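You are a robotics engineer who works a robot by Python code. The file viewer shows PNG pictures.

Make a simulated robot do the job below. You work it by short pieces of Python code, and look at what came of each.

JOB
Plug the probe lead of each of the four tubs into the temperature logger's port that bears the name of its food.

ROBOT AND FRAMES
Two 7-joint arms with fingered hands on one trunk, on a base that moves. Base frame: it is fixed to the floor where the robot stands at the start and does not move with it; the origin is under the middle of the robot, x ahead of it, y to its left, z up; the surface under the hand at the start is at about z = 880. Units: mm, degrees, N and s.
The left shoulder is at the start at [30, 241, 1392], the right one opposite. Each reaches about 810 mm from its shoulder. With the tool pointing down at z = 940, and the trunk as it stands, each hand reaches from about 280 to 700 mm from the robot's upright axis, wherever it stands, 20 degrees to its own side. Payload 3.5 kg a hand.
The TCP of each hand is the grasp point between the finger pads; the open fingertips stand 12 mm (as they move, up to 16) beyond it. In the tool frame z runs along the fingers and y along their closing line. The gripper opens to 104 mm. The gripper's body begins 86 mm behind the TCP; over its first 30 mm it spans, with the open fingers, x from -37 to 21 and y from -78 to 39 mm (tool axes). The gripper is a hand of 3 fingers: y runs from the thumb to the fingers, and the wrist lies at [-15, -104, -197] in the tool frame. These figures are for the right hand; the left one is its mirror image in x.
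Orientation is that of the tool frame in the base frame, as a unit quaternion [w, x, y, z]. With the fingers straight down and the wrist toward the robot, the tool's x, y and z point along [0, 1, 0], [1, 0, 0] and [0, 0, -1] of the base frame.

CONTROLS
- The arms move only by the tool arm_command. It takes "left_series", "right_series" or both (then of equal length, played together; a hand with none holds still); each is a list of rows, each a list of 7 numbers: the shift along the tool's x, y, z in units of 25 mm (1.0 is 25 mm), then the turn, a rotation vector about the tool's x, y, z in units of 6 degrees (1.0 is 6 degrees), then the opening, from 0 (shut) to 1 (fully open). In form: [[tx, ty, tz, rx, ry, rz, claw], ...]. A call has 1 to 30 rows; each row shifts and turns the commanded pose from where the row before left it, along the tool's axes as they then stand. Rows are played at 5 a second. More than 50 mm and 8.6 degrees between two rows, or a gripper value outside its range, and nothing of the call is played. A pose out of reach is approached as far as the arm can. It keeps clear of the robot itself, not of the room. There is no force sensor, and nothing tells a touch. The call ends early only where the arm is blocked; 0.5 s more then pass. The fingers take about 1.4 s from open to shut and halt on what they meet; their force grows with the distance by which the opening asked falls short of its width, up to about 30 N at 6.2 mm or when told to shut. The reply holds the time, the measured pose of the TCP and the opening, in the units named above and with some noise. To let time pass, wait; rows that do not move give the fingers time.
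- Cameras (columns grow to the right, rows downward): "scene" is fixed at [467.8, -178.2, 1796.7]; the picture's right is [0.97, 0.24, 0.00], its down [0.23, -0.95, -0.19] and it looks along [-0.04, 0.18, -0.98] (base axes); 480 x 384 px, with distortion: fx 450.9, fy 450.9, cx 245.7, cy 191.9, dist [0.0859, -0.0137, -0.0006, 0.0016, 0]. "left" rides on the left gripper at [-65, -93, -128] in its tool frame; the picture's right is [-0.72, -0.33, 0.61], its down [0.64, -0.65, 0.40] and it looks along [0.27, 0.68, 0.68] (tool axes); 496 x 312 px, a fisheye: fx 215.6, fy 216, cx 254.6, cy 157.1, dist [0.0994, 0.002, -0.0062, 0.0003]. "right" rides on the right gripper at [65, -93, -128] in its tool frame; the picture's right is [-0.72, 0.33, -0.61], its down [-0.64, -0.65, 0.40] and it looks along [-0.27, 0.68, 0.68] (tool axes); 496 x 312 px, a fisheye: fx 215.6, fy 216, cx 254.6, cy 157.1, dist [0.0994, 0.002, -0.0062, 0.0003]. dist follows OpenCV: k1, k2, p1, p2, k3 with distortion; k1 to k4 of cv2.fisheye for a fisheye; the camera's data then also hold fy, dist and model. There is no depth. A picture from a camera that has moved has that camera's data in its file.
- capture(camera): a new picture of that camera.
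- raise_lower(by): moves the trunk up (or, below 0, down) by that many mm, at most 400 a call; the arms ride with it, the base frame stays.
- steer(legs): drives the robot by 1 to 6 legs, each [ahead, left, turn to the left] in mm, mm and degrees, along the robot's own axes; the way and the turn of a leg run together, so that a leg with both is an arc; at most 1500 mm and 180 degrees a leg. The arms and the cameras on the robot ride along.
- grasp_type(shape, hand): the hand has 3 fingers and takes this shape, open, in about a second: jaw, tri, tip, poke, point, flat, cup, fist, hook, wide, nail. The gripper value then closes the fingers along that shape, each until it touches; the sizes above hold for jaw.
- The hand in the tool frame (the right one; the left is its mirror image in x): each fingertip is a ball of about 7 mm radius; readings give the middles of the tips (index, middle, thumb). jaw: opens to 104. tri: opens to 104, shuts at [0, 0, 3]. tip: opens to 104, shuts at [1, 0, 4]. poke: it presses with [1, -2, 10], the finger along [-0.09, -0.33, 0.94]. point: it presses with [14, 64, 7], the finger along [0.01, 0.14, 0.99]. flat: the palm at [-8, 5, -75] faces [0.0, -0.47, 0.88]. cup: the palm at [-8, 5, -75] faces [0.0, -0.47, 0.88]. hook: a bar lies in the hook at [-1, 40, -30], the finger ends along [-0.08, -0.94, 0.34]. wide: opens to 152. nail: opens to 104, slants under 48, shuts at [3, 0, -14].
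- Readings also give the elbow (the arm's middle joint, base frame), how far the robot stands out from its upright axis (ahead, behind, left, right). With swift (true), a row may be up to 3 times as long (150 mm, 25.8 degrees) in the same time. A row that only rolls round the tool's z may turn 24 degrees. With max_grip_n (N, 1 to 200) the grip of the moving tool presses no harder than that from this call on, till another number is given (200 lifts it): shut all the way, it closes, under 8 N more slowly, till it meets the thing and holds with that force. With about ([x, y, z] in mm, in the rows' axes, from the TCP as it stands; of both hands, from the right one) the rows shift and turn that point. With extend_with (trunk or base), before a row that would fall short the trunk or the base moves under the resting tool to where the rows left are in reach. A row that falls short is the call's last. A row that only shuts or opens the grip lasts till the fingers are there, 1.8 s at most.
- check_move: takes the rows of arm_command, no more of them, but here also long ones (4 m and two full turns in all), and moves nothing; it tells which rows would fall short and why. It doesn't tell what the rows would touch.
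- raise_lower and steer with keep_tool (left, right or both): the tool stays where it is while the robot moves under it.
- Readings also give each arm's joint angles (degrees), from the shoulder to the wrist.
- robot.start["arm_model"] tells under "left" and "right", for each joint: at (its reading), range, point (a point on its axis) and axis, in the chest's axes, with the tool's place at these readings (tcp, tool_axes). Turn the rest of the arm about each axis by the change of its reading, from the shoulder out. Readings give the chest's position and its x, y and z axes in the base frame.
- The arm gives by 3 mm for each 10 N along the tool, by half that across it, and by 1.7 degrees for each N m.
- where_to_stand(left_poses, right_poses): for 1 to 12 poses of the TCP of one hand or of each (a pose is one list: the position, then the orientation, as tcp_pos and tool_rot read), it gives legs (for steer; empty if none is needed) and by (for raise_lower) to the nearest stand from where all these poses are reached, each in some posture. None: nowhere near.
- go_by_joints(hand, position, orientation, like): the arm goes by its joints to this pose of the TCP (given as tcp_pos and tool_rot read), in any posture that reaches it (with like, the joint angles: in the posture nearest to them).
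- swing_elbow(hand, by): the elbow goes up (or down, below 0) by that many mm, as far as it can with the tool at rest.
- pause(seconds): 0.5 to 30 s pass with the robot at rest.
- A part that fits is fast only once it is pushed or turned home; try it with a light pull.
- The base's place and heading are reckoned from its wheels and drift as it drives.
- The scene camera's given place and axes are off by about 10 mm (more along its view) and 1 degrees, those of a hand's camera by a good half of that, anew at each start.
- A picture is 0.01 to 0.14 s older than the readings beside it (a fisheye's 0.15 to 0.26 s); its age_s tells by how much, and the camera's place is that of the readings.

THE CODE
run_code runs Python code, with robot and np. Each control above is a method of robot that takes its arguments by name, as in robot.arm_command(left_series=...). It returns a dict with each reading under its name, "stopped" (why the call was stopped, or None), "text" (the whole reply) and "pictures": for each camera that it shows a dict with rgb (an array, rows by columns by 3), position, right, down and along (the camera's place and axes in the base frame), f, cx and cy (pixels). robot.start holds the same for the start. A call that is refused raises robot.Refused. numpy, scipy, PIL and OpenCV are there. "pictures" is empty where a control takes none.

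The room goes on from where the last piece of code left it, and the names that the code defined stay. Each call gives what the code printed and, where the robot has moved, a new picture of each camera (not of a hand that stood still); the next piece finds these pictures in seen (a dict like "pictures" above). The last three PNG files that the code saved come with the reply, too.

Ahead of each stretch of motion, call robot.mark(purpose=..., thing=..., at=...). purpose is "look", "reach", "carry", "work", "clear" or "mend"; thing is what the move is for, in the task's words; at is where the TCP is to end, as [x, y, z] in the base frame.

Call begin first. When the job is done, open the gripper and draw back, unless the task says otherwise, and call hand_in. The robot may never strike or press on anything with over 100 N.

Request:
begin()

```text
The code runs in /workdir/runs/start0.
time: 0.0
left_tcp_pos: [390.5, 125.5, 1132.6]
left_tool_rot: [0.0, 0.707, 0.707, 0.0]
left_finger_gap: 103.7
left_shape: jaw
left_fingertips: [[-6.0, 57.0, 3.6], [11.3, 59.8, 3.4], [0.0, -59.3, 2.5]]
left_joint angles: [20.7, 6.2, -27.4, 133.6, -3.2, -115.0, 26.6]
left_elbow: [154.9, 259.4, 1116.0]
right_tcp_pos: [503.9, -286.3, 1180.1]
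right_tool_rot: [0.0, 0.707, 0.707, 0.0]
right_finger_gap: 103.7
right_shape: jaw
right_fingertips: [[6.0, 58.0, 2.7], [-10.9, 58.9, 3.8], [0.2, -58.8, 2.4]]
right_joint angles: [37.2, 30.2, -12.0, 111.3, 29.8, -101.3, 20.9]
right_elbow: [206.6, -387.8, 1195.6]
trunk travel left (down, up): [-487.0, 267.0]
robot x, y, heading: [-1.6, 0.7, 0.1]
stands out: [580.0, 240.0, 327.0, 458.0]
chest position: [9.9, 0.5, 1393.1]
chest axes: [[0.9997, 0.0, -0.0264], [0.0, 1.0, 0.0], [0.0264, 0.0, 0.9997]]
at 0 s; pictures: scene, right, left
```

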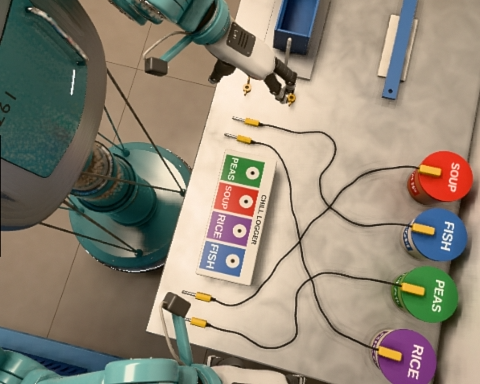

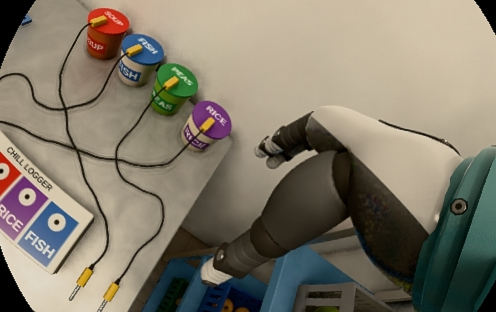

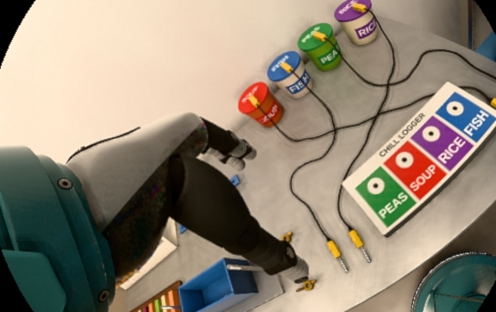

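```python
import cv2, numpy as np
from PIL import Image
S=robot.start
print(S.keys())
for k,p in S['pictures'].items():
    print(k,{a:(b if a!='rgb' else b.shape) for a,b in p.items()})
def up(img,name,s=3,box=None):
    if box: img=img[box[1]:box[3],box[0]:box[2]]
    Image.fromarray(cv2.resize(img,None,fx=s,fy=s,interpolation=cv2.INTER_CUBIC)).save(name)
up(S['pictures']['scene']['rgb'],'s.png',4,(140,60,480,384))
up(S['pictures']['left']['rgb'],'l.png',4,(220,0,496,312))
up(S['pictures']['right']['rgb'],'r.png',4,(0,0,260,312))
print(S['arm_model'])
```

```text
dict_keys(['stopped', 'text', 'time', 'left_tcp_pos', 'left_tool_rot', 'left_finger_gap', 'left_shape', 'left_fingertips', 'left_joint angles', 'left_elbow', 'right_tcp_pos', 'right_tool_rot', 'right_finger_gap', 'right_shape', 'right_fingertips', 'right_joint angles', 'right_elbow', 'trunk travel left (down, up)', 'robot x, y, heading', 'stands out', 'chest position', 'chest axes', 'pictures', 'arm_model'])
scene {'position': array([ 467.8, -178.2, 1796.7]), 'right': array([0.9716, 0.2367, 0.    ]), 'down': array([ 0.2324, -0.9541, -0.1887]), 'along': array([-0.0447,  0.1833, -0.982 ]), 'f': 450.9, 'cx': 245.7, 'cy': 191.9, 'fy': 450.9, 'dist': array([ 0.0859, -0.0137, -0.0006,  0.0016,  0.    ]), 'model': 'radial', 'age_s': 0.084, 'rgb': (384, 480, 3)}
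right {'position': array([ 411.3, -220.9, 1309.3]), 'right': array([ 0.326 , -0.7179,  0.6151]), 'down': array([-0.6519, -0.6419, -0.4037]), 'along': array([ 0.6846, -0.2694, -0.6773]), 'f': 215.6, 'cx': 254.6, 'cy': 157.1, 'fy': 216.0, 'dist': array([ 0.0994,  0.002 , -0.0062,  0.0003]), 'model': 'fisheye', 'age_s': 0.207, 'rgb': (312, 496, 3)}
left {'position': array([ 297.2,   60. , 1262.2]), 'right': array([-0.3259, -0.7197, -0.613 ]), 'down': array([-0.6535,  0.64  , -0.4041]), 'along': array([ 0.6832,  0.269 , -0.679 ]), 'f': 215.6, 'cx': 254.6, 'cy': 157.1, 'fy': 216.0, 'dist': array([ 0.0994,  0.002 , -0.0062,  0.0003]), 'model': 'fisheye', 'age_s': 0.243, 'rgb': (312, 496, 3)}
{'left': {'at': [20.69, 6.16, -27.43, 133.61, -3.19, -114.97, 26.57], 'range': [[-66.0, 170.0], [-23.0, 147.0], [-147.0, 147.0], [2.0, 144.0], [-164.0, 164.0], [-115.0, 115.0], [-172.0, 172.0]], 'point': [[20.0, 173.5, 0.0], [20.0, 240.5, 0.0], [51.8, 250.2, -84.2], [150.3, 259.7, -272.8], [207.5, 216.7, -212.5], [277.9, 140.0, -54.4], [312.1, 140.0, -97.4]], 'axis': [[0.0, -1.0, 0.0], [0.9355, 0.0, 0.3533], [-0.3512, -0.1073, 0.9301], [-0.3973, -0.8825, -0.2518], [-0.3717, 0.4056, -0.8351], [-0.3499, -0.8944, -0.2787], [-0.6227, -0.0002, 0.7825]], 'slides': [False, False, False, False, False, False, False], 'tcp': [387.5, 124.9, -248.8], 'tool_axes': [[-0.0001, 1.0, 0.0002], [0.9997, 0.0001, 0.0264], [0.0264, 0.0002, -0.9997]]}, 'right': {'at': [37.15, 30.19, -11.96, 111.32, 29.76, -101.27, 20.86], 'range': [[-66.0, 170.0], [-23.0, 147.0], [-147.0, 147.0], [2.0, 144.0], [-164.0, 164.0], [-115.0, 115.0], [-172.0, 172.0]], 'point': [[20.0, -173.5, 0.0], [20.0, -240.5, 0.0], [67.2, -286.0, -62.3], [201.6, -387.1, -193.2], [277.4, -367.5, -141.9], [390.1, -301.3, -4.9], [424.4, -301.3, -47.9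]], 'axis': [[0.0, -1.0, 0.0], [-0.7971, 0.0, -0.6039], [0.522, -0.5029, -0.6889], [-0.132, -0.8456, 0.5173], [0.5953, 0.3497, 0.7234], [0.2788, -0.9343, 0.2221], [0.6228, -0.0002, -0.7824]], 'slides': [False, False, False, False, False, False, False], 'tcp': [499.8, -286.3, -199.3], 'tool_axes': [[-0.0003, 1.0, -0.0004], [0.9996, 0.0003, 0.0265], [0.0265, -0.0004, -0.9996]]}}
at 0 s; pictures: s.png, l.png, r.png
```

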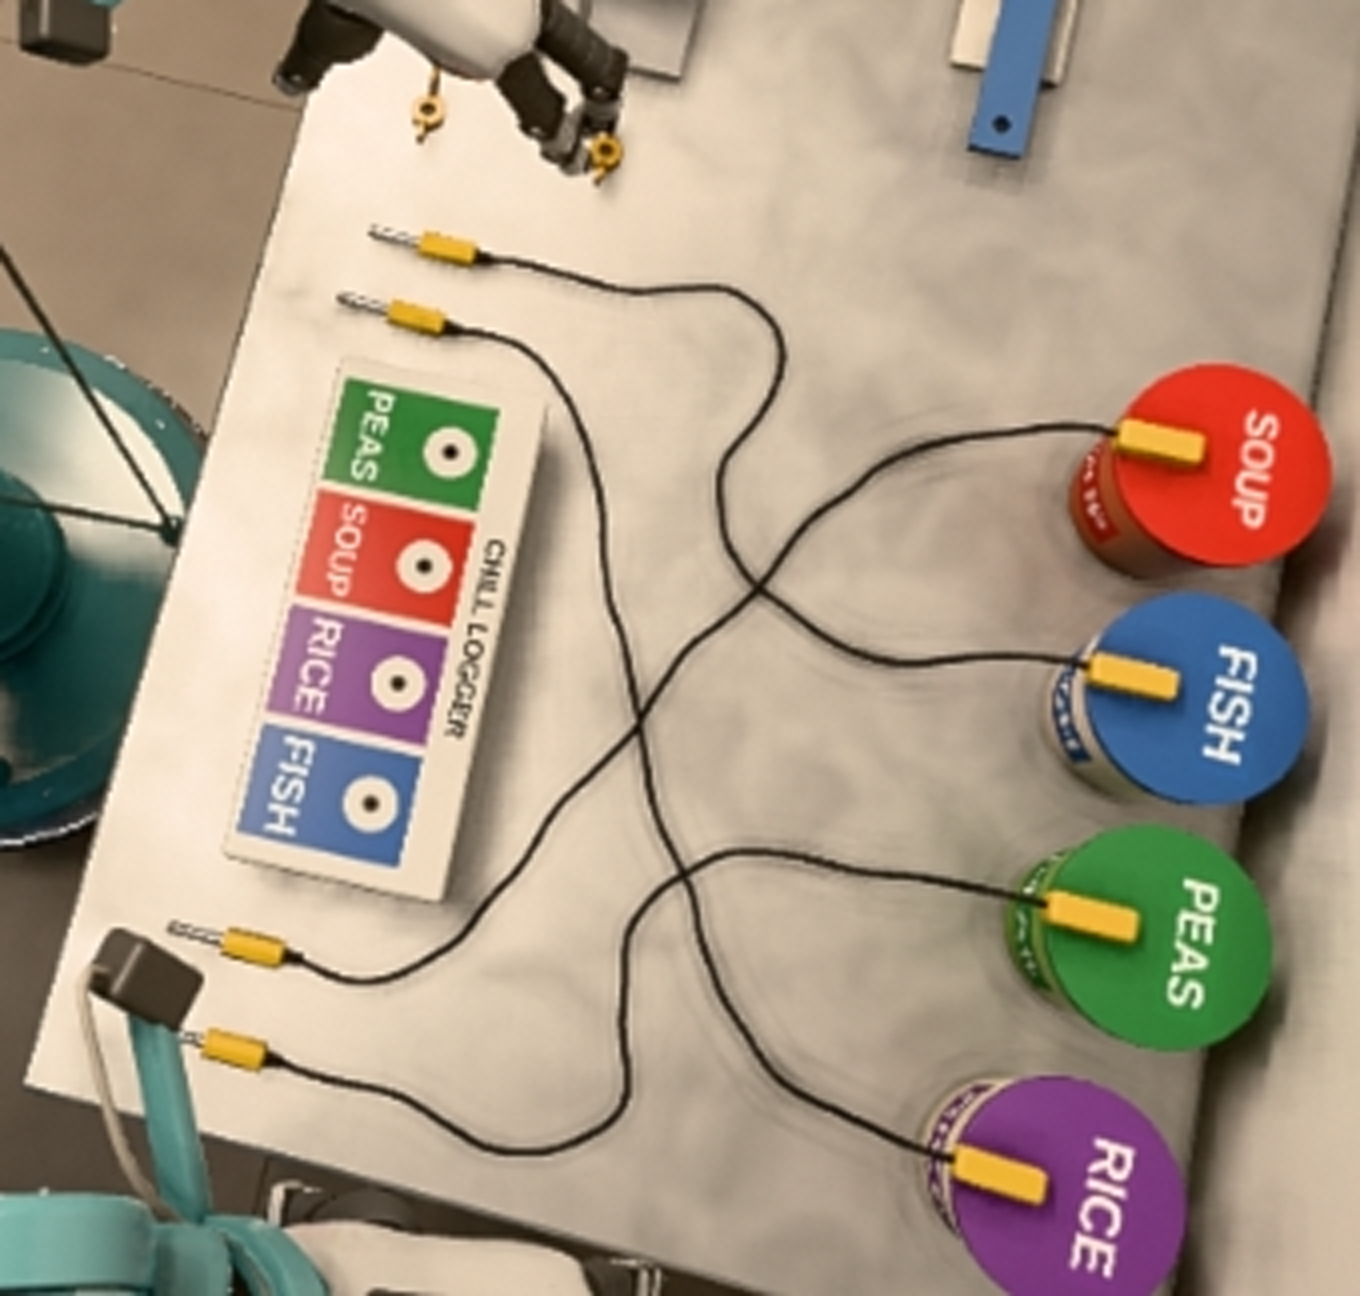

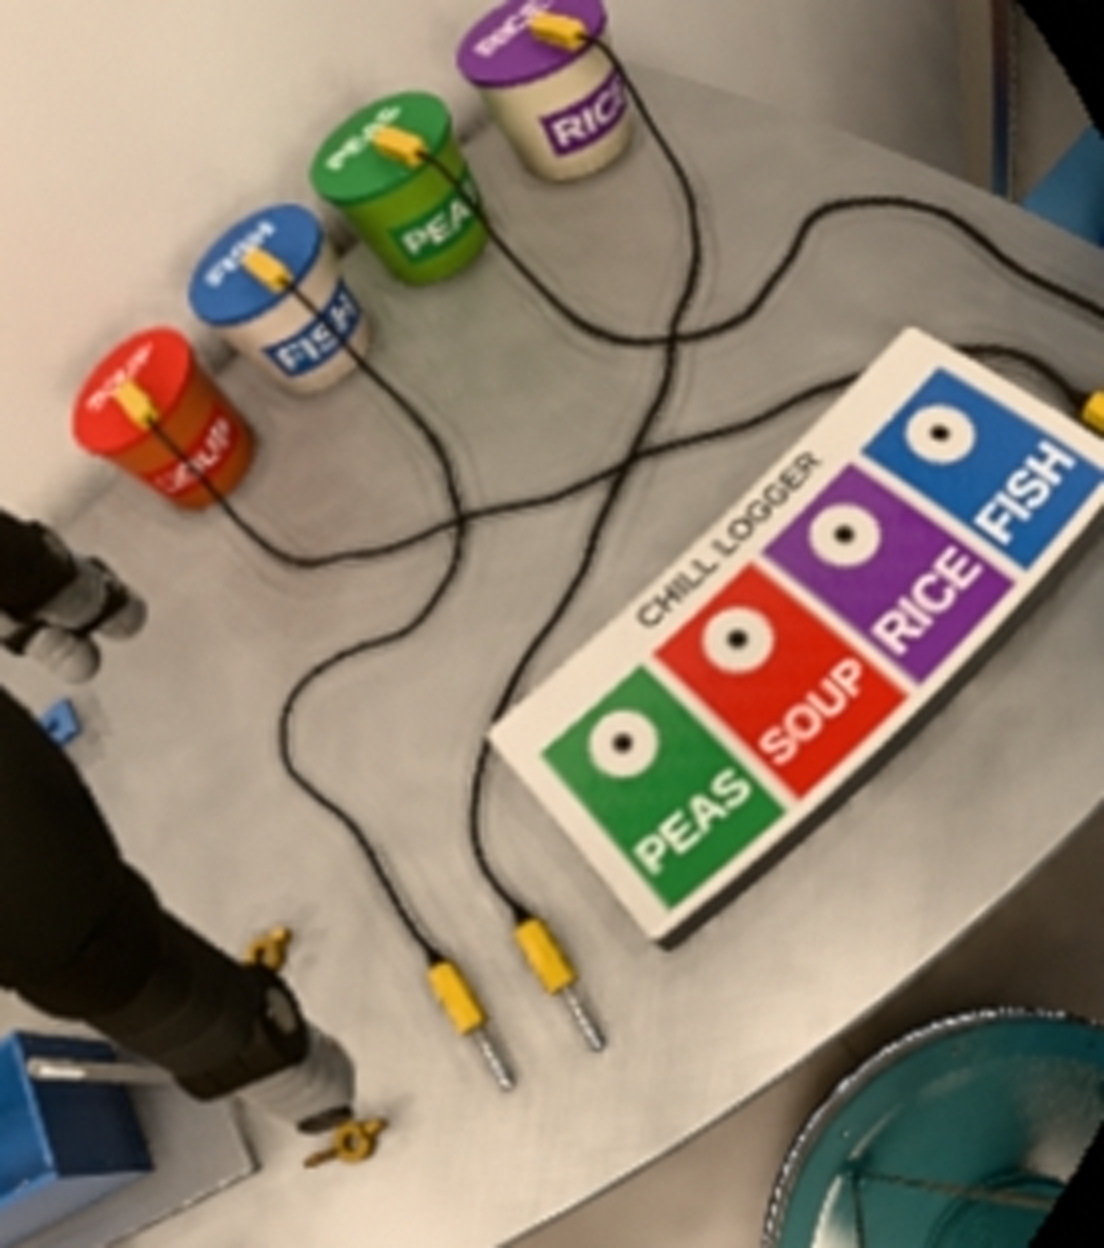

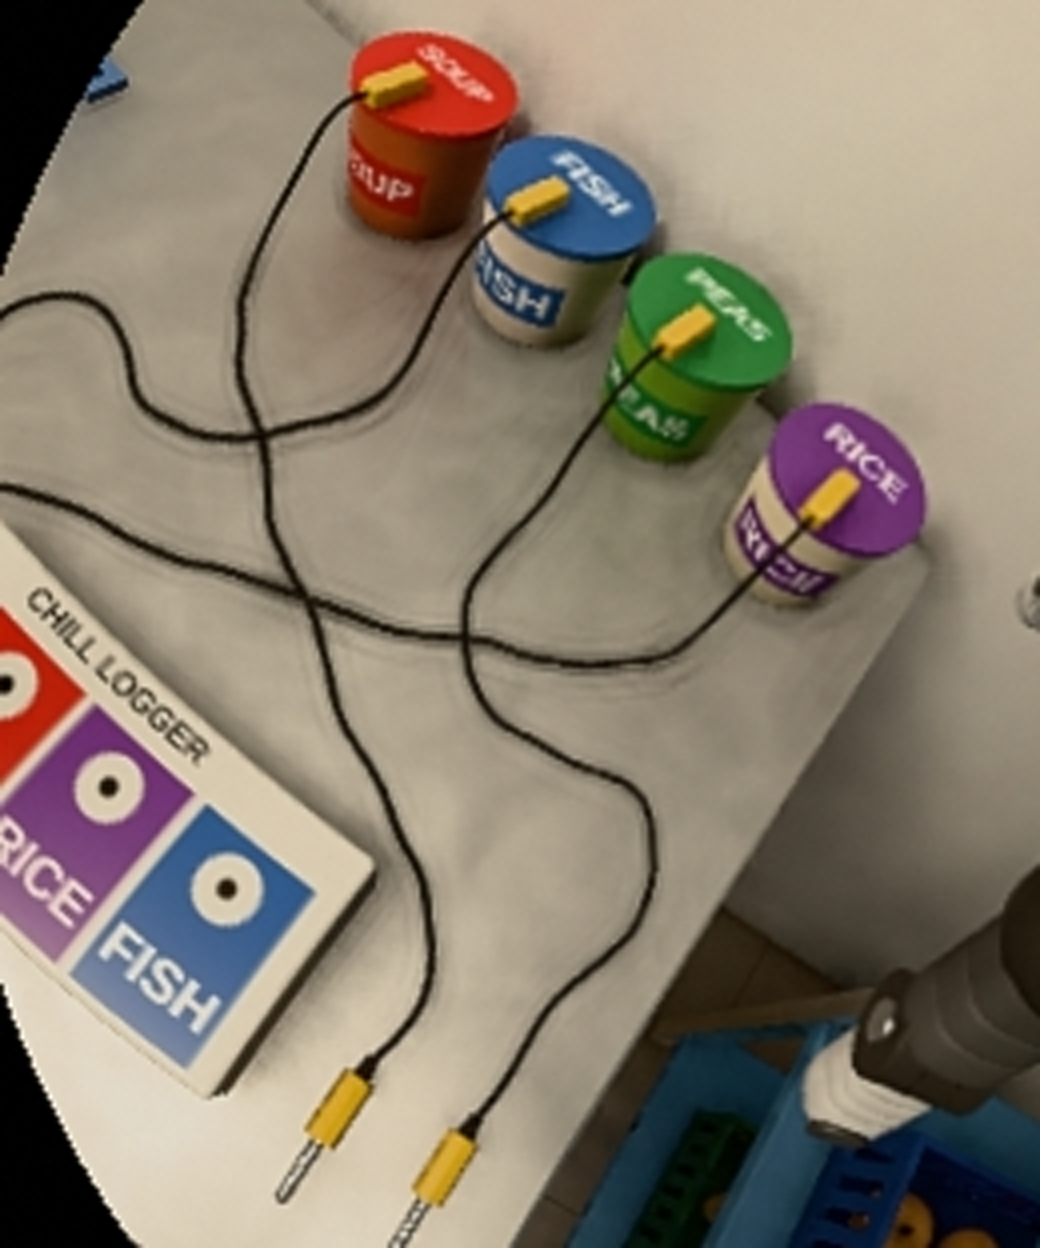

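```python
from scipy.spatial.transform import Rotation as Rot
from scipy.optimize import least_squares
def camR(p): 
    M=np.array([p['right'],p['down'],p['along']]).T
    u,s,vt=np.linalg.svd(M); return u@vt
def proj_c(p,Xc):
    Xc=np.atleast_2d(Xc).astype(float)
    d=p['dist']
    if p['model']=='fisheye':
        r=np.hypot(Xc[:,0],Xc[:,1]); th=np.arctan2(r,Xc[:,2])
        td=th*(1+d[0]*th**2+d[1]*th**4+d[2]*th**6+d[3]*th**8)
        x=Xc[:,0]/np.maximum(r,1e-9)*td; y=Xc[:,1]/np.maximum(r,1e-9)*td
    else:
        a=Xc[:,0]/Xc[:,2]; b=Xc[:,1]/Xc[:,2]; r2=a*a+b*b
        k=1+d[0]*r2+d[1]*r2**2+d[4]*r2**3
        x=a*k+2*d[2]*a*b+d[3]*(r2+2*a*a); y=b*k+d[2]*(r2+2*b*b)+2*d[3]*a*b
    return np.c_[x*p['f']+p['cx'],y*p['fy']+p['cy']]
def proj(p,X,R=None,t=None):
    if R is None: R=camR(p); t=p['position']
    return proj_c(p,(np.atleast_2d(X)-t)@R)
def ray_c(p,uv):
    K=np.array([[p['f'],0,p['cx']],[0,p['fy'],p['cy']],[0,0,1.]])
    if p['model']=='fisheye':
        x=(uv[0]-p['cx'])/p['f']; y=(uv[1]-p['cy'])/p['fy']; td=np.hypot(x,y); th=td; d=p['dist']
        for i in range(30):
            th=th-(th*(1+d[0]*th**2+d[1]*th**4+d[2]*th**6+d[3]*th**8)-td)/(1+3*d[0]*th**2+5*d[1]*th**4+7*d[2]*th**6+9*d[3]*th**8)
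        return np.array([x/td*np.sin(th),y/td*np.sin(th),np.cos(th)])
    q=cv2.undistortPoints(np.array([[uv]],float),K,np.array(p['dist']))[0,0]
    v=np.array([q[0],q[1],1]); return v/np.linalg.norm(v)
def ray(p,uv): return camR(p)@ray_c(p,uv)
def onz(p,uv,z):
    d=ray(p,uv); return p['position']+d*(z-p['position'][2])/d[2]
def tri(obs):
    A=np.zeros((3,3));b=np.zeros(3)
    for p,uv in obs:
        d=ray(p,uv);M=np.eye(3)-np.outer(d,d);A+=M;b+=M@p['position']
    X=np.linalg.solve(A,b)
    return X,[np.round(proj(p,X)[0]-uv,1) for p,uv in obs]
P0=S['pictures']
def f_(box,s): return lambda u,v:np.array([(u+.5)/s-.5+box[0],(v+.5)/s-.5+box[1]])
fs=f_((140,60),4);fl=f_((220,0),4);fr=f_((0,0),4)
pts={'peas':dict(scene=fs(450,452),left=fl(623,743)),
'soup':dict(scene=fs(424,566),left=fl(737,638),right=fr(5,684)),
'rice':dict(scene=fs(398,683),left=fl(844,534),right=fr(108,787)),
'fish':dict(scene=fs(370,803),left=fl(940,432),right=fr(227,888)),
'p1':dict(scene=fs(448,248),left=fl(456,997)),
'p1tip':dict(scene=fs(370,231),left=fl(509,1087)),
'p2':dict(scene=fs(416,317),left=fl(545,957)),
'p2tip':dict(scene=fs(338,298),left=fl(600,1049)),
'p3':dict(scene=fs(253,947),right=fr(338,1108)),
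'p3tip':dict(scene=fs(168,928),right=fr(281,1200)),
'p4':dict(scene=fs(234,1049),right=fr(445,1167)),
'c_fr':dict(scene=fs(441,899),left=fl(909,326),right=fr(374,864)),
'c_nr':dict(scene=fs(224,853),right=fr(211,1095)),
'c_fl':dict(scene=fs(546,400),left=fl(489,736)),
'c_nl':dict(scene=fs(340,360),left=fl(660,941)),
'x1':dict(scene=fs(761,590),left=fl(461,520),right=fr(261,435)),
'x2':dict(scene=fs(640,724),left=fl(632,460),right=fr(307,600)),
'x3':dict(scene=fs(686,874),left=fl(673,340),right=fr(466,638)),
'hs':dict(scene=fs(1161,442),left=fl(135,403),right=fr(394,85)),
'hf':dict(scene=fs(1134,677),left=fl(266,267),right=fr(538,201)),
'hp':dict(scene=fs(1092,917),left=fl(400,146),right=fr(686,331)),
'hr':dict(scene=fs(1000,1176),left=fl(557,31),right=fr(831,498)),
}
for k,o in pts.items():
    X,e=tri([(P0[c],uv) for c,uv in o.items()]); print(k,X.round(1),e)
up(P0['scene']['rgb'],'s.png',8,(160,90,300,340))
up(P0['left']['rgb'],'l.png',10,(310,210,400,290))
up(P0['right']['rgb'],'r.png',10,(30,220,140,312))
```

```text
peas [429.7  33.9 888. ] [array([-0.1,  0. ]), array([-0.1,  0. ])]
soup [423.7 -25.3 923.9] [array([-3.3, -4.9]), array([-0.8, -2.4]), array([5.5, 1.1])]
rice [425.5 -84.7 923.3] [array([-3.2, -4.6]), array([-0.9, -1.7]), array([5.8, 0.6])]
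fish [ 427.3 -144.5  923.5] [array([-2.8, -4.2]), array([-1., -1.]), array([5.5, 0.3])]
p1 [398.5 169.1 816.3] [array([ 0.6, -1.1]), array([ 1.4, -0.3])]
p1tip [349.9 175.8 792.1] [array([ 0.4, -0.6]), array([ 0.9, -0.1])]
p2 [390.2 122.  819.3] [array([ 0.2, -0.2]), array([ 0.3, -0. ])]
p2tip [341.9 127.3 800.5] [array([-0.1,  0.1]), array([-0.2, -0. ])]
p3 [ 398.9 -221.  1036.8] [array([-4.2, -1.7]), array([ 4.8, -5.2])]
p3tip [ 378.6 -219.7 1112.6] [array([-1.3,  0.6]), array([-0.2, -2.8])]
p4 [ 321.7 -384.2 -101.5] [array([ 0.4, -1. ]), array([0.6, 0.5])]
c_fr [ 471.1 -181.   920. ] [array([-2.8, -3.7]), array([-0.9, -0.1]), array([ 5.2, -0.2])]
c_nr [ 378.6 -189.6 1025.1] [array([-3.1, -0.1]), array([ 2.1, -4.4])]
c_fl [472.7  76.  883.5] [array([ 0.7, -0.8]), array([ 1.2, -0.2])]
c_nl [358.9  73.1 866.3] [array([-0.6,  0.4]), array([-0.9, -0.1])]
x1 [595.   15.9 870. ] [array([-2.5, -6. ]), array([-0.8, -1.8]), array([4.7, 2.7])]
x2 [549.9 -68.7 870.3] [array([-2.3, -5.1]), array([-0.8, -1.1]), array([4.9, 1.8])]
x3 [ 590.  -137.3  868.2] [array([-1.7, -4.6]), array([-0.9, -0.4]), array([4.3, 1.9])]
hs [748.1 109.8 967.4] [array([-1.7, -6.7]), array([ 0.4, -1.8]), array([3.3, 2.7])]
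hf [755.5  -3.4 968.2] [array([-1.1, -6.1]), array([ 0.2, -1.1]), array([3.4, 2.6])]
hp [ 757.1 -113.9  966.7] [array([-0.1, -5.6]), array([ 0. , -0.9]), array([2.9, 2.7])]
hr [ 738.1 -232.5  965.8] [array([ 0.7, -4.8]), array([ 0.3, -0.2]), array([2.7, 2. ])]
at 0 s; pictures: s.png, l.png, r.png
```

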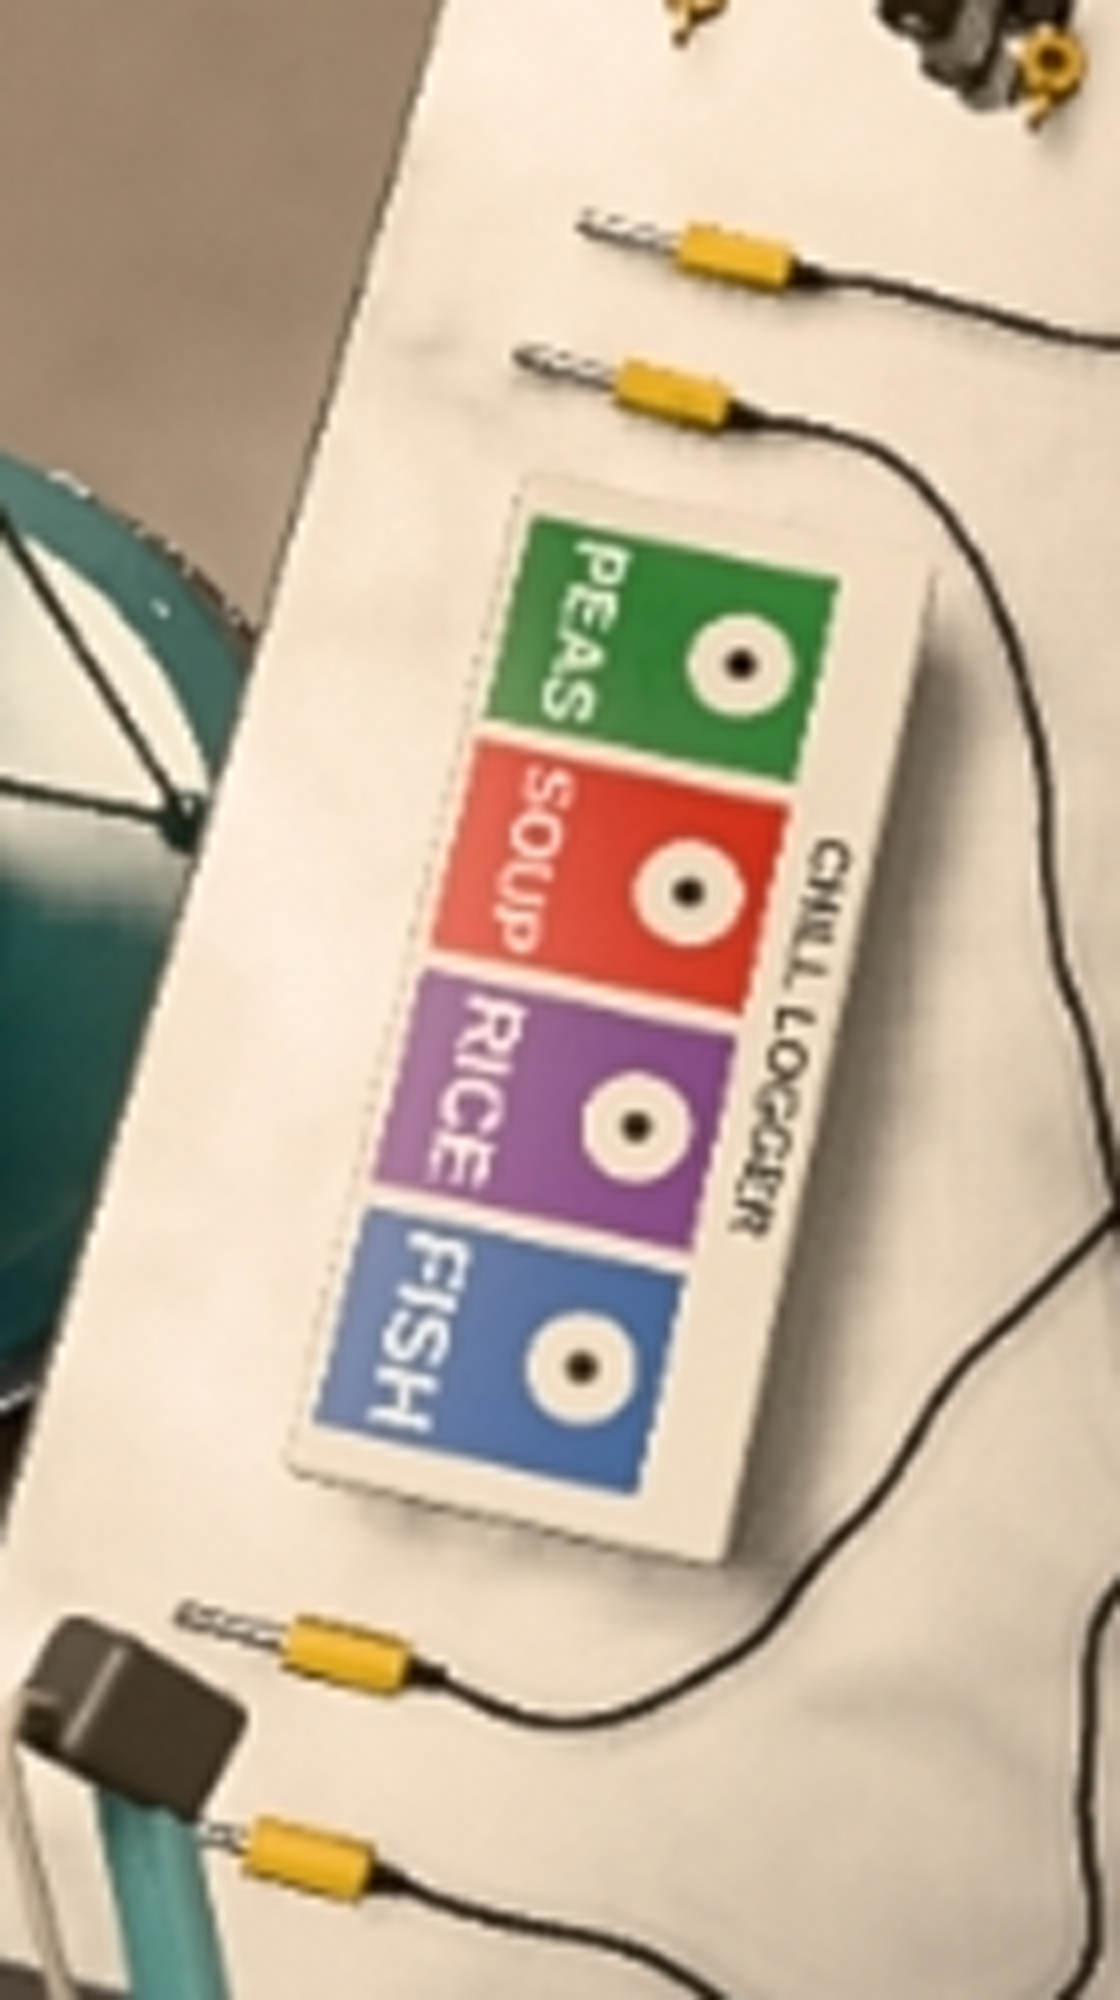

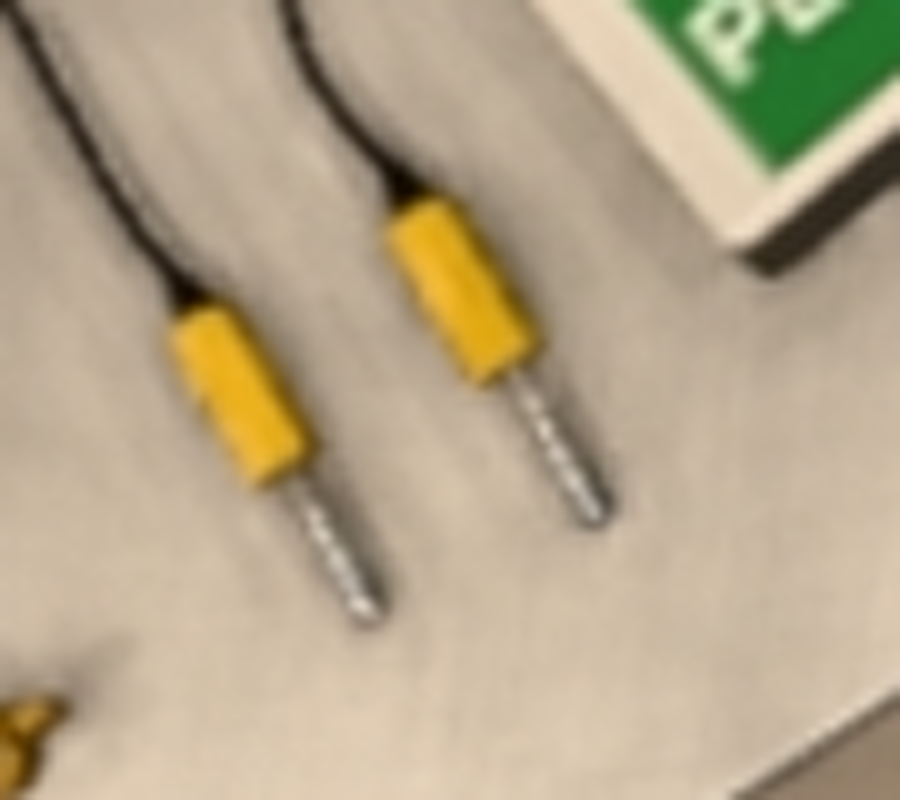

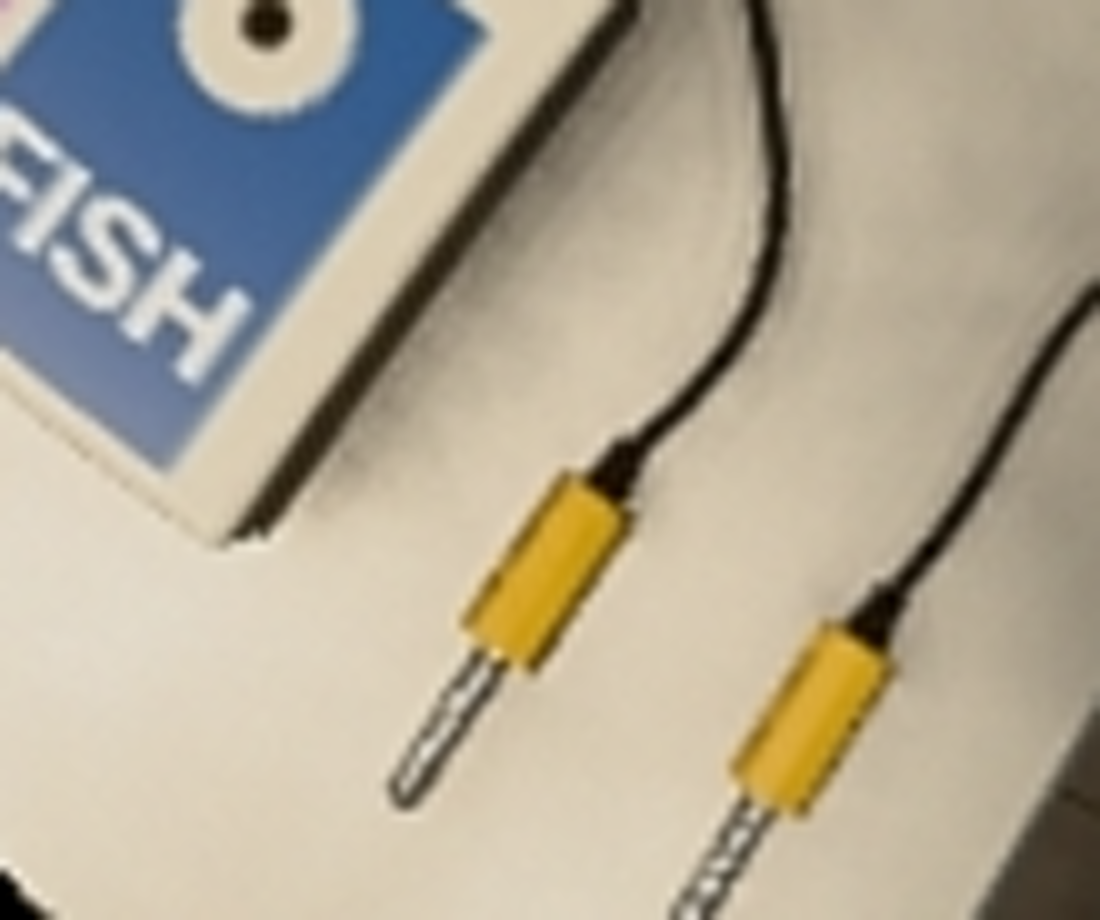

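```python
def quatR(q): return Rot.from_quat([q[1],q[2],q[3],q[0]]).as_matrix()
def Rquat(R):
    q=Rot.from_matrix(R).as_quat(); return [float(q[3]),float(q[0]),float(q[1]),float(q[2])]
def ring_center(p,uv,r=9):
    # centre of the dark hole, subpixel
    img=p['rgb'].astype(float).mean(2); u,v=uv
    for it in range(3):
        yy,xx=np.mgrid[0:img.shape[0],0:img.shape[1]]
        m=np.hypot(xx-u,yy-v)<r
        w=np.clip(np.percentile(img[m],70)*0.9-img,0,None)*m
        u=(w*xx).sum()/w.sum(); v=(w*yy).sum()/w.sum()
    return np.array([u,v])
for k in ['peas','soup','rice','fish']:
    for c in pts[k]:
        n=ring_center(P0[c],pts[k][c],4.5); print(k,c,(n-pts[k][c]).round(2)); pts[k][c]=n
cams=['scene','left','right']
def corr(p,e):
    R=camR(p); return R@Rot.from_rotvec(np.radians(e[3:])).as_matrix(), p['position']+R@e[:3]
names=list(pts)
X0=np.array([onz(P0['scene'],pts[k]['scene'],900) for k in names])
def res(x):
    r=[]
    E=x[:18].reshape(3,6); zt,zl=x[18:20]; X=x[20:].reshape(-1,3)
    r+=list(E[0]/[7,7,12,.7,.7,.7])+list(E[1]/[4,4,4,.5,.5,.5])+list(E[2]/[4,4,4,.5,.5,.5])
    C={c:corr(P0[c],E[i]) for i,c in enumerate(cams)}
    for k,Xi in zip(names,X):
        for c,uv in pts[k].items():
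            r+=list((proj(P0[c],Xi,*C[c])[0]-uv)/(0.2 if k in('peas','soup','rice','fish') else 0.5))
        if k in('peas','soup','rice','fish') or k[:2]=='c_': r.append((Xi[2]-zl)/0.7)
        if k[0]=='p' and k!='peas': r.append((Xi[2]-zt-7)/1.5)
        if k[0]=='x': r.append((Xi[2]-zt-3)/1.5)
    r.append((zt-880)/10)
    return np.array(r)
sol=least_squares(res,np.r_[np.zeros(18),880,920,X0.ravel()])
print(sol.cost, sol.x[:18].reshape(3,6).round(2),sol.x[18:20])
cov=np.linalg.inv(sol.jac.T@sol.jac); sd=np.sqrt(np.diag(cov)); print(sd[18:20])
for i,k in enumerate(names): print(k,sol.x[20+3*i:23+3*i].round(1),sd[20+3*i:23+3*i].round(1))
```

```text
peas scene [ 0.   -0.06]
peas left [-0.17 -0.06]
soup scene [-0.06 -0.06]
soup left [0.02 0.21]
soup right [0.18 0.01]
rice scene [-0.06  0.01]
rice left [-0.03  0.01]
rice right [ 0.07 -0.09]
fish scene [0.11 0.09]
fish left [-0.13  0.19]
fish right [-0.15  0.14]
14.595698833912628 [[ 1.24 -1.41 -2.67  0.88 -0.77 -0.51]
 [ 0.41 -0.16 -1.79  0.63 -0.36  0.33]
 [-0.99 -0.21  1.66 -0.02  0.01 -0.04]] [881.54699239 931.46894411]
[6.1350243  5.29720733]
peas [417.1  36.5 931.6] [3.5 3.5 5.3]
soup [419.1 -22.3 931.4] [3.5 3.3 5.3]
rice [420.8 -81.1 931.7] [3.4 3.2 5.3]
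fish [ 422.6 -139.9  931.9] [3.5 3.2 5.3]
p1 [386.6 154.5 888.9] [3.7 4.8 6.3]
p1tip [343.3 154.3 888.5] [3.7 4.8 6.3]
p2 [379.3 113.4 888.8] [3.7 4.3 6.3]
p2tip [336.4 114.6 888.4] [3.7 4.3 6.3]
p3 [ 381.9 -219.4  888.5] [3.7 3.7 6.3]
p3tip [ 339.1 -220.9  888.6] [3.7 3.7 6.3]
p4 [ 385.8 -267.9  888.5] [3.7 4.1 6.3]
c_fr [ 465.1 -175.6  931.4] [3.7 3.4 5.3]
c_nr [ 361.8 -180.2  931.4] [3.5 3.4 5.3]
c_fl [456.   74.7 931.2] [3.8 3.9 5.3]
c_nl [351.   69.9 931.2] [3.5 3.8 5.3]
x1 [585.7  17.2 884.4] [4.7 3.8 6.2]
x2 [541.6 -65.4 884.5] [4.3 3.5 6.2]
x3 [ 580.  -132.3  884.4] [4.7 3.6 6.2]
hs [735.8 108.7 979. ] [6.1 4.6 5.5]
hf [742.   -2.3 980.5] [6.1 3.9 5.4]
hp [ 742.3 -110.1  980.1] [6.1 3.7 5.4]
hr [ 722.7 -225.1  980.1] [5.9 4.1 5.5]
at 0 s; pictures: none, as the robot has not moved
```

```python
W={k:sol.x[20+3*i:23+3*i].copy() for i,k in enumerate(names)}
AM=S['arm_model']
def fk(h,q,chestp,chestR):
    m=AM[h]; R=np.eye(3); t=np.zeros(3); J=[]
    for i in range(7):
        a=np.array(m['axis'][i]);a=a/np.linalg.norm(a);p=np.array(m['point'][i])
        J.append(chestp+chestR@(R@p+t))
        Ri=Rot.from_rotvec(a*np.radians(q[i]-m['at'][i])).as_matrix()
        t=t+R@(p-Ri@p); R=R@Ri
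    return chestp+chestR@(R@np.array(m['tcp'])+t), chestR@R@np.array(m['tool_axes']).T, np.array(J)
cp=np.array(S['chest position']); cR=np.array(S['chest axes']).T
def ik(h,pos,R,q0,cp=cp,cR=cR):
    rg=np.array(AM[h]['range'])
    def r(q):
        p,Rr,_=fk(h,q,cp,cR)
        return np.r_[p-pos,200*Rot.from_matrix(Rr.T@R).as_rotvec(),0.01*(q-q0)]
    s=least_squares(r,np.clip(q0,rg[:,0]+.1,rg[:,1]-.1),bounds=(rg[:,0],rg[:,1]))
    return s.x,np.linalg.norm(s.fun[:6])
def Rz(a): return Rot.from_euler('z',a,degrees=True).as_matrix()
def Ry(a): return Rot.from_euler('y',a,degrees=True).as_matrix()
def Rdown(h):
    return np.array([[-1,0,0],[0,1,0],[0,0,-1.]]).T if h=='right' else np.array([[1,0,0],[0,-1,0],[0,0,-1.]]).T
def Rpick(h,a,yaw=0): return Rz(yaw)@Ry(a)@Rdown(h)
def Rins(h,a,yaw=0): return Rz(yaw)@Ry(a-90)@Rdown(h)
print(Rpick('right',40).round(2),Rins('right',40).round(2))
for dz in [0,-80]:
  for a in [30,40,45]:
    for h,pk,pt in [('right','p4','peas'),('right','p3','soup'),('left','p1','fish'),('left','p2','rice')]:
        q0=np.array(AM[h]['at']); c=cp+[0,0,dz]
        q,e=ik(h,W[pk],Rpick(h,a),q0,c); s=f'{dz} {a} {h} {pk} {q.round()} {e:.1f} |'
        q2,e=ik(h,W[pt]+[0,0,15],Rins(h,a),q,c); s+=f' {q2.round()} {e:.1f}'
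        print(s)
for uv in [fs(300,110),fs(205,440),fs(27,1083),fs(700,1280)]: print(onz(P0['scene'],uv,881).round())
```

```text
[[-0.77  0.   -0.64]
 [ 0.    1.    0.  ]
 [ 0.64  0.   -0.77]] [[-0.64  0.    0.77]
 [ 0.    1.    0.  ]
 [-0.77  0.   -0.64]]
0 30 right p4 [  50.   14.   -8.   11.   47.  -96. -100.] 7.0 | [  -9.   -8.  -25.   94.   25.  -27. -111.] 0.0
0 30 right p3 [ 46.  10.  -9.  20.  49. -97. -93.] 0.1 | [  -9.    1.  -23.   99.   34.  -29. -112.] 0.0
0 30 left p1 [ 44.   2.  -2.  24.  39. -96. -87.] 0.0 | [  -4.  -22.  -28.   77.    7.  -19. -103.] 0.0
0 30 left p2 [ 40.  -1.  -5.  32.  41. -96. -81.] 0.0 | [  -5.  -12.  -30.   87.   13.  -24. -100.] 0.0
0 40 right p4 [ 50.  14. -16.  11.  53. -98. -94.] 29.7 | [ -4.  -6. -27.  96.  17. -39. -93.] 0.0
0 40 right p3 [ 50.   9. -14.  11.  51. -97. -90.] 21.9 | [ -6.   0. -22. 102.  28. -42. -99.] 0.0
0 40 left p1 [ 50.   3.  -8.  11.  46. -94. -85.] 20.7 | [  1. -20. -31.  79.   2. -32. -86.] 0.0
0 40 left p2 [ 50.  -2.  -7.  11.  43. -92. -83.] 16.9 | [ -2. -12. -30.  90.  10. -37. -89.] 0.0
0 45 right p4 [ 50.  14. -21.  11.  58. -99. -91.] 41.1 | [ -0.  -4. -30.  97.  17. -45. -85.] 0.0
0 45 right p3 [ 50.  10. -19.  11.  56. -98. -87.] 33.3 | [ -3.   2. -24. 102.  26. -47. -91.] 0.0
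0 45 left p1 [ 50.   3. -14.  11.  51. -95. -83.] 32.1 | [  5. -17. -35.  79.   2. -38. -76.] 0.0
0 45 left p2 [ 50.  -1. -12.  11.  49. -93. -80.] 28.4 | [  2. -10. -32.  90.  10. -42. -81.] 0.0
-80 30 right p4 [  39.   20.  -12.   49.   61. -113.  -78.] 0.0 | [ -6.  -3. -32. 110.   9. -40. -87.] 0.0
-80 30 right p3 [  36.   17.  -14.   56.   62. -111.  -71.] 0.0 | [ -7.   5. -27. 115.  19. -41. -90.] 0.0
-80 30 left p1 [  35.    5.   -6.   58.   49. -113.  -69.] 0.0 | [  1. -15. -41.  93.  -9. -36. -74.] 0.0
-80 30 left p2 [  33.    1.   -8.   60.   49. -111.  -65.] 0.0 | [ -2.  -7. -38. 103.  -0. -39. -78.] 0.0
-80 40 right p4 [  56.   14.   -7.   12.   45. -110.  -90.] 1.1 | [ -1.  -4. -31. 111.  11. -54. -81.] 0.0
-80 40 right p3 [  46.   12.  -11.   34.   55. -114.  -76.] 0.0 | [ -2.   4. -26. 116.  21. -55. -83.] 0.0
-80 40 left p1 [  45.    3.   -2.   35.   44. -113.  -72.] 0.0 | [  7. -14. -42.  94.  -4. -49. -67.] 0.0
-80 40 left p2 [  42.   -1.   -4.   40.   45. -112.  -67.] 0.0 | [  4.  -7. -38. 104.   4. -52. -72.] 0.0
-80 45 right p4 [  56.   14.  -10.   11.   48. -111.  -87.] 12.2 | [  3.  -3. -33. 111.  13. -59. -75.] 0.0
-80 45 right p3 [  56.    9.   -8.   11.   46. -110.  -84.] 3.8 | [ -0.   1. -24. 116.  22. -62. -83.] 0.0
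-80 45 left p1 [  56.    2.    2.   12.   37. -107.  -79.] 2.7 | [  9. -16. -40.  94.  -0. -54. -67.] 0.0
-80 45 left p2 [  51.   -2.    0.   21.   39. -109.  -72.] 0.1 | [  5.  -9. -36. 104.   7. -58. -72.] 0.0
[307. 200. 881.]
[304.  12. 881.]
[ 304. -318.  881.]
[ 638. -327.  881.]
at 0 s; pictures: none, as the robot has not moved
```

```python
from scipy.spatial.transform import Slerp, RotationSpline
from scipy.interpolate import PchipInterpolator
last=S
def meas(h,r=None):
    r=r or last
    return np.array(r[h+'_tcp_pos'],float),quatR(r[h+'_tool_rot'])
CMD={h:[*meas(h,S),1.0] for h in ['left','right']}
for h in CMD: CMD[h][1]=np.array([[0,1,0],[1,0,0],[0,0,-1.]]).T
def torows(start,poses):
    p,R=start[0],start[1]; rows=[]
    for (p2,R2,g) in poses:
        rows.append([*map(float,R.T@(p2-p)/25),*map(float,np.degrees(Rot.from_matrix(R.T@R2).as_rotvec())/6),float(np.clip(g,0,1))])
        p,R=p2,R2
    return rows
def path(start,wps,v=35,w=7.5,nmin=2):
    # smooth path through waypoints (pos,R,grip); v mm and w deg a row at most
    K=[start]+list(wps)
    d=[max(np.linalg.norm(b[0]-a[0])/v,np.degrees(Rot.from_matrix(a[1].T@b[1]).magnitude())/w,1e-3) for a,b in zip(K,K[1:])]
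    s=np.r_[0,np.cumsum(d)]
    Pp=PchipInterpolator(s,np.array([k[0] for k in K])); G=PchipInterpolator(s,[k[2] for k in K])
    Rs=Slerp(s,Rot.from_matrix([k[1] for k in K]))
    n=max(nmin,int(np.ceil(s[-1]))+1)
    while True:
        vel=np.ones(n)
        if n>=4: vel[0]=vel[-1]=0.5
        if n>=8: vel[-1]=0.35; vel[-2]=0.7
        t=np.minimum(np.cumsum(vel)/vel.sum()*s[-1],s[-1])
        ps=[(Pp(x),Rs(x).as_matrix(),float(G(x))) for x in t]
        rows=np.array(torows(start,ps))
        if np.linalg.norm(rows[:,:3],axis=1).max()*25<=min(48,v*1.25) and np.linalg.norm(rows[:,3:6],axis=1).max()*6<=8.4: return ps
        n+=1
def check(h,wps):
    rows=torows(CMD[h],wps)
    r=robot.check_move(**{h+'_series':rows}); return r['text']
for a in [30,35]:
  for h,pk,pt,yw in [('right','p4','peas',0),('right','p3','soup',0),('left','p1','fish',-10),('left','p2','rice',0)]:
    wps=[(W[pk]+[0,0,60],Rpick(h,a),.4),(W[pk],Rpick(h,a),.4),(W[pk]+[0,0,80],Rpick(h,a),0),(W[pt]+[0,0,100],Rins(h,a,yw),0),(W[pt]+[0,0,15],Rins(h,a,yw),0)]
    print(a,h,pk,check(h,wps))
```

```text
30 right p4 right hand would fall short: row 2 (row 2: the arm is stretched; short by 17.0 mm and 0.0 degrees; another posture of the arm reaches the last pose; with extend_with the robot looks for a place from which the rows are in reach)
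right fingertips at the last pose, as now bent (base frame): [[417.0, 94.0, 940.0], [426.0, 95.0, 954.0], [419.0, -23.0, 946.0]]
30 right p3 every row is in reach
right fingertips at the last pose, as now bent (base frame): [[419.0, 36.0, 940.0], [428.0, 37.0, 954.0], [421.0, -81.0, 945.0]]
30 left p1 every row is in reach
left fingertips at the last pose, as now bent (base frame): [[412.0, -197.0, 941.0], [421.0, -200.0, 955.0], [434.0, -83.0, 947.0]]
30 left p2 every row is in reach
left fingertips at the last pose, as now bent (base frame): [[420.0, -140.0, 941.0], [430.0, -141.0, 955.0], [422.0, -23.0, 947.0]]
35 right p4 right hand would fall short: row 2, 3 (row 2: the arm is stretched; short by 49.0 mm and 0.0 degrees; another posture of the arm reaches the last pose; with extend_with the robot looks for a place from which the rows are in reach)
right fingertips at the last pose, as now bent (base frame): [[416.0, 94.0, 940.0], [427.0, 95.0, 953.0], [419.0, -23.0, 945.0]]
35 right p3 right hand would fall short: row 2 (row 2: the arm is stretched; short by 25.0 mm and 0.0 degrees; another posture of the arm reaches the last pose; with extend_with the robot looks for a place from which the rows are in reach)
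right fingertips at the last pose, as now bent (base frame): [[418.0, 36.0, 940.0], [429.0, 37.0, 953.0], [421.0, -81.0, 945.0]]
35 left p1 left hand would fall short: row 2 (row 2: the arm is stretched; short by 20.0 mm and 0.0 degrees; another posture of the arm reaches the last pose; with extend_with the robot looks for a place from which the rows are in reach)
left fingertips at the last pose, as now bent (base frame): [[411.0, -197.0, 941.0], [422.0, -200.0, 955.0], [434.0, -83.0, 947.0]]
35 left p2 left hand would fall short: row 2 (row 2: the arm is stretched; short by 8.0 mm and 0.0 degrees; another posture of the arm reaches the last pose; with extend_with the robot looks for a place from which the rows are in reach)
left fingertips at the last pose, as now bent (base frame): [[420.0, -140.0, 941.0], [430.0, -141.0, 955.0], [422.0, -23.0, 947.0]]
at 0 s; pictures: scene
```

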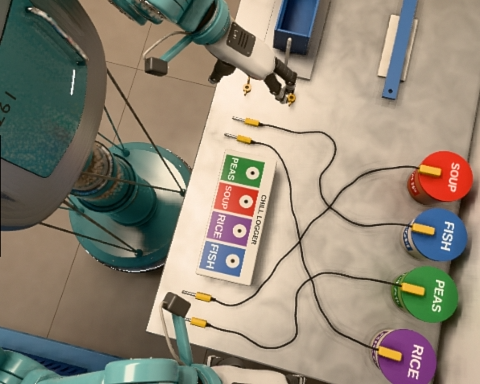

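```python
def pose7(p,R): return [*map(float,p),*Rquat(R)]
for a in [30,33]:
    rp=[pose7(W[k],Rpick('right',a)) for k in ['p3','p4']]+[pose7(W[k]+[0,0,15],Rins('right',a)) for k in ['peas','soup']]
    lp=[pose7(W[k],Rpick('left',a)) for k in ['p1','p2']]+[pose7(W[k]+[0,0,15],Rins('left',a,-5)) for k in ['fish','rice']]
    print(robot.where_to_stand(left_poses=lp,right_poses=rp)['text'])
VIEWS=[]
def cap(c,n=6):
    rs=[robot.capture(camera=c) for i in range(n)]
    ps=[r['pictures'][c] for r in rs]
    p=dict(ps[-1]); p['img']=np.mean([q['rgb'].astype(float) for q in ps],0); p['rgb']=p['img'].round().astype(np.uint8)
    for k in ['position','right','down','along']: p[k]=np.mean([q[k] for q in ps],0)
    p['cam']=c
    if c!='scene' and c+'_tcp_pos' in rs[0]:
        p['tcp']=np.mean([r[c+'_tcp_pos'] for r in rs],0)
        p['R']=Rot.from_matrix([quatR(r[c+'_tool_rot']) for r in rs]).mean().as_matrix()
        p['tips']=np.mean([r[c+'_fingertips'] for r in rs],0)
        p['tcp_sd']=np.std([r[c+'_tcp_pos'] for r in rs],0); p['pos_sd']=np.std([q['position'] for q in ps],0)
    p['time']=rs[-1].get('time')
    return p
A0={c:cap(c) for c in cams}
for c in cams: print({k:v for k,v in A0[c].items() if k not in('rgb','img')})
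up(A0['right']['rgb'],'r.png',3); up(A0['scene']['rgb'],'s.png',3)
```

```text
legs: []
by: -200.0
legs: []
by: -200.0
{'position': array([ 467.8, -178.2, 1796.7]), 'right': array([0.9716, 0.2367, 0.    ]), 'down': array([ 0.2324, -0.9541, -0.1887]), 'along': array([-0.0447,  0.1833, -0.982 ]), 'f': 450.9, 'cx': 245.7, 'cy': 191.9, 'fy': 450.9, 'dist': array([ 0.0859, -0.0137, -0.0006,  0.0016,  0.    ]), 'model': 'radial', 'age_s': 0.084, 'cam': 'scene', 'time': None}
{'position': array([ 297.2,   60. , 1262.2]), 'right': array([-0.3259, -0.7197, -0.613 ]), 'down': array([-0.6535,  0.64  , -0.4041]), 'along': array([ 0.6832,  0.269 , -0.679 ]), 'f': 215.6, 'cx': 254.6, 'cy': 157.1, 'fy': 216.0, 'dist': array([ 0.0994,  0.002 , -0.0062,  0.0003]), 'model': 'fisheye', 'age_s': 0.243, 'cam': 'left', 'time': None}
{'position': array([ 411.3, -220.9, 1309.3]), 'right': array([ 0.326 , -0.7179,  0.6151]), 'down': array([-0.6519, -0.6419, -0.4037]), 'along': array([ 0.6846, -0.2694, -0.6773]), 'f': 215.6, 'cx': 254.6, 'cy': 157.1, 'fy': 216.0, 'dist': array([ 0.0994,  0.002 , -0.0062,  0.0003]), 'model': 'fisheye', 'age_s': 0.207, 'cam': 'right', 'time': None}
at 0 s; pictures: scene, r.png, s.png
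```

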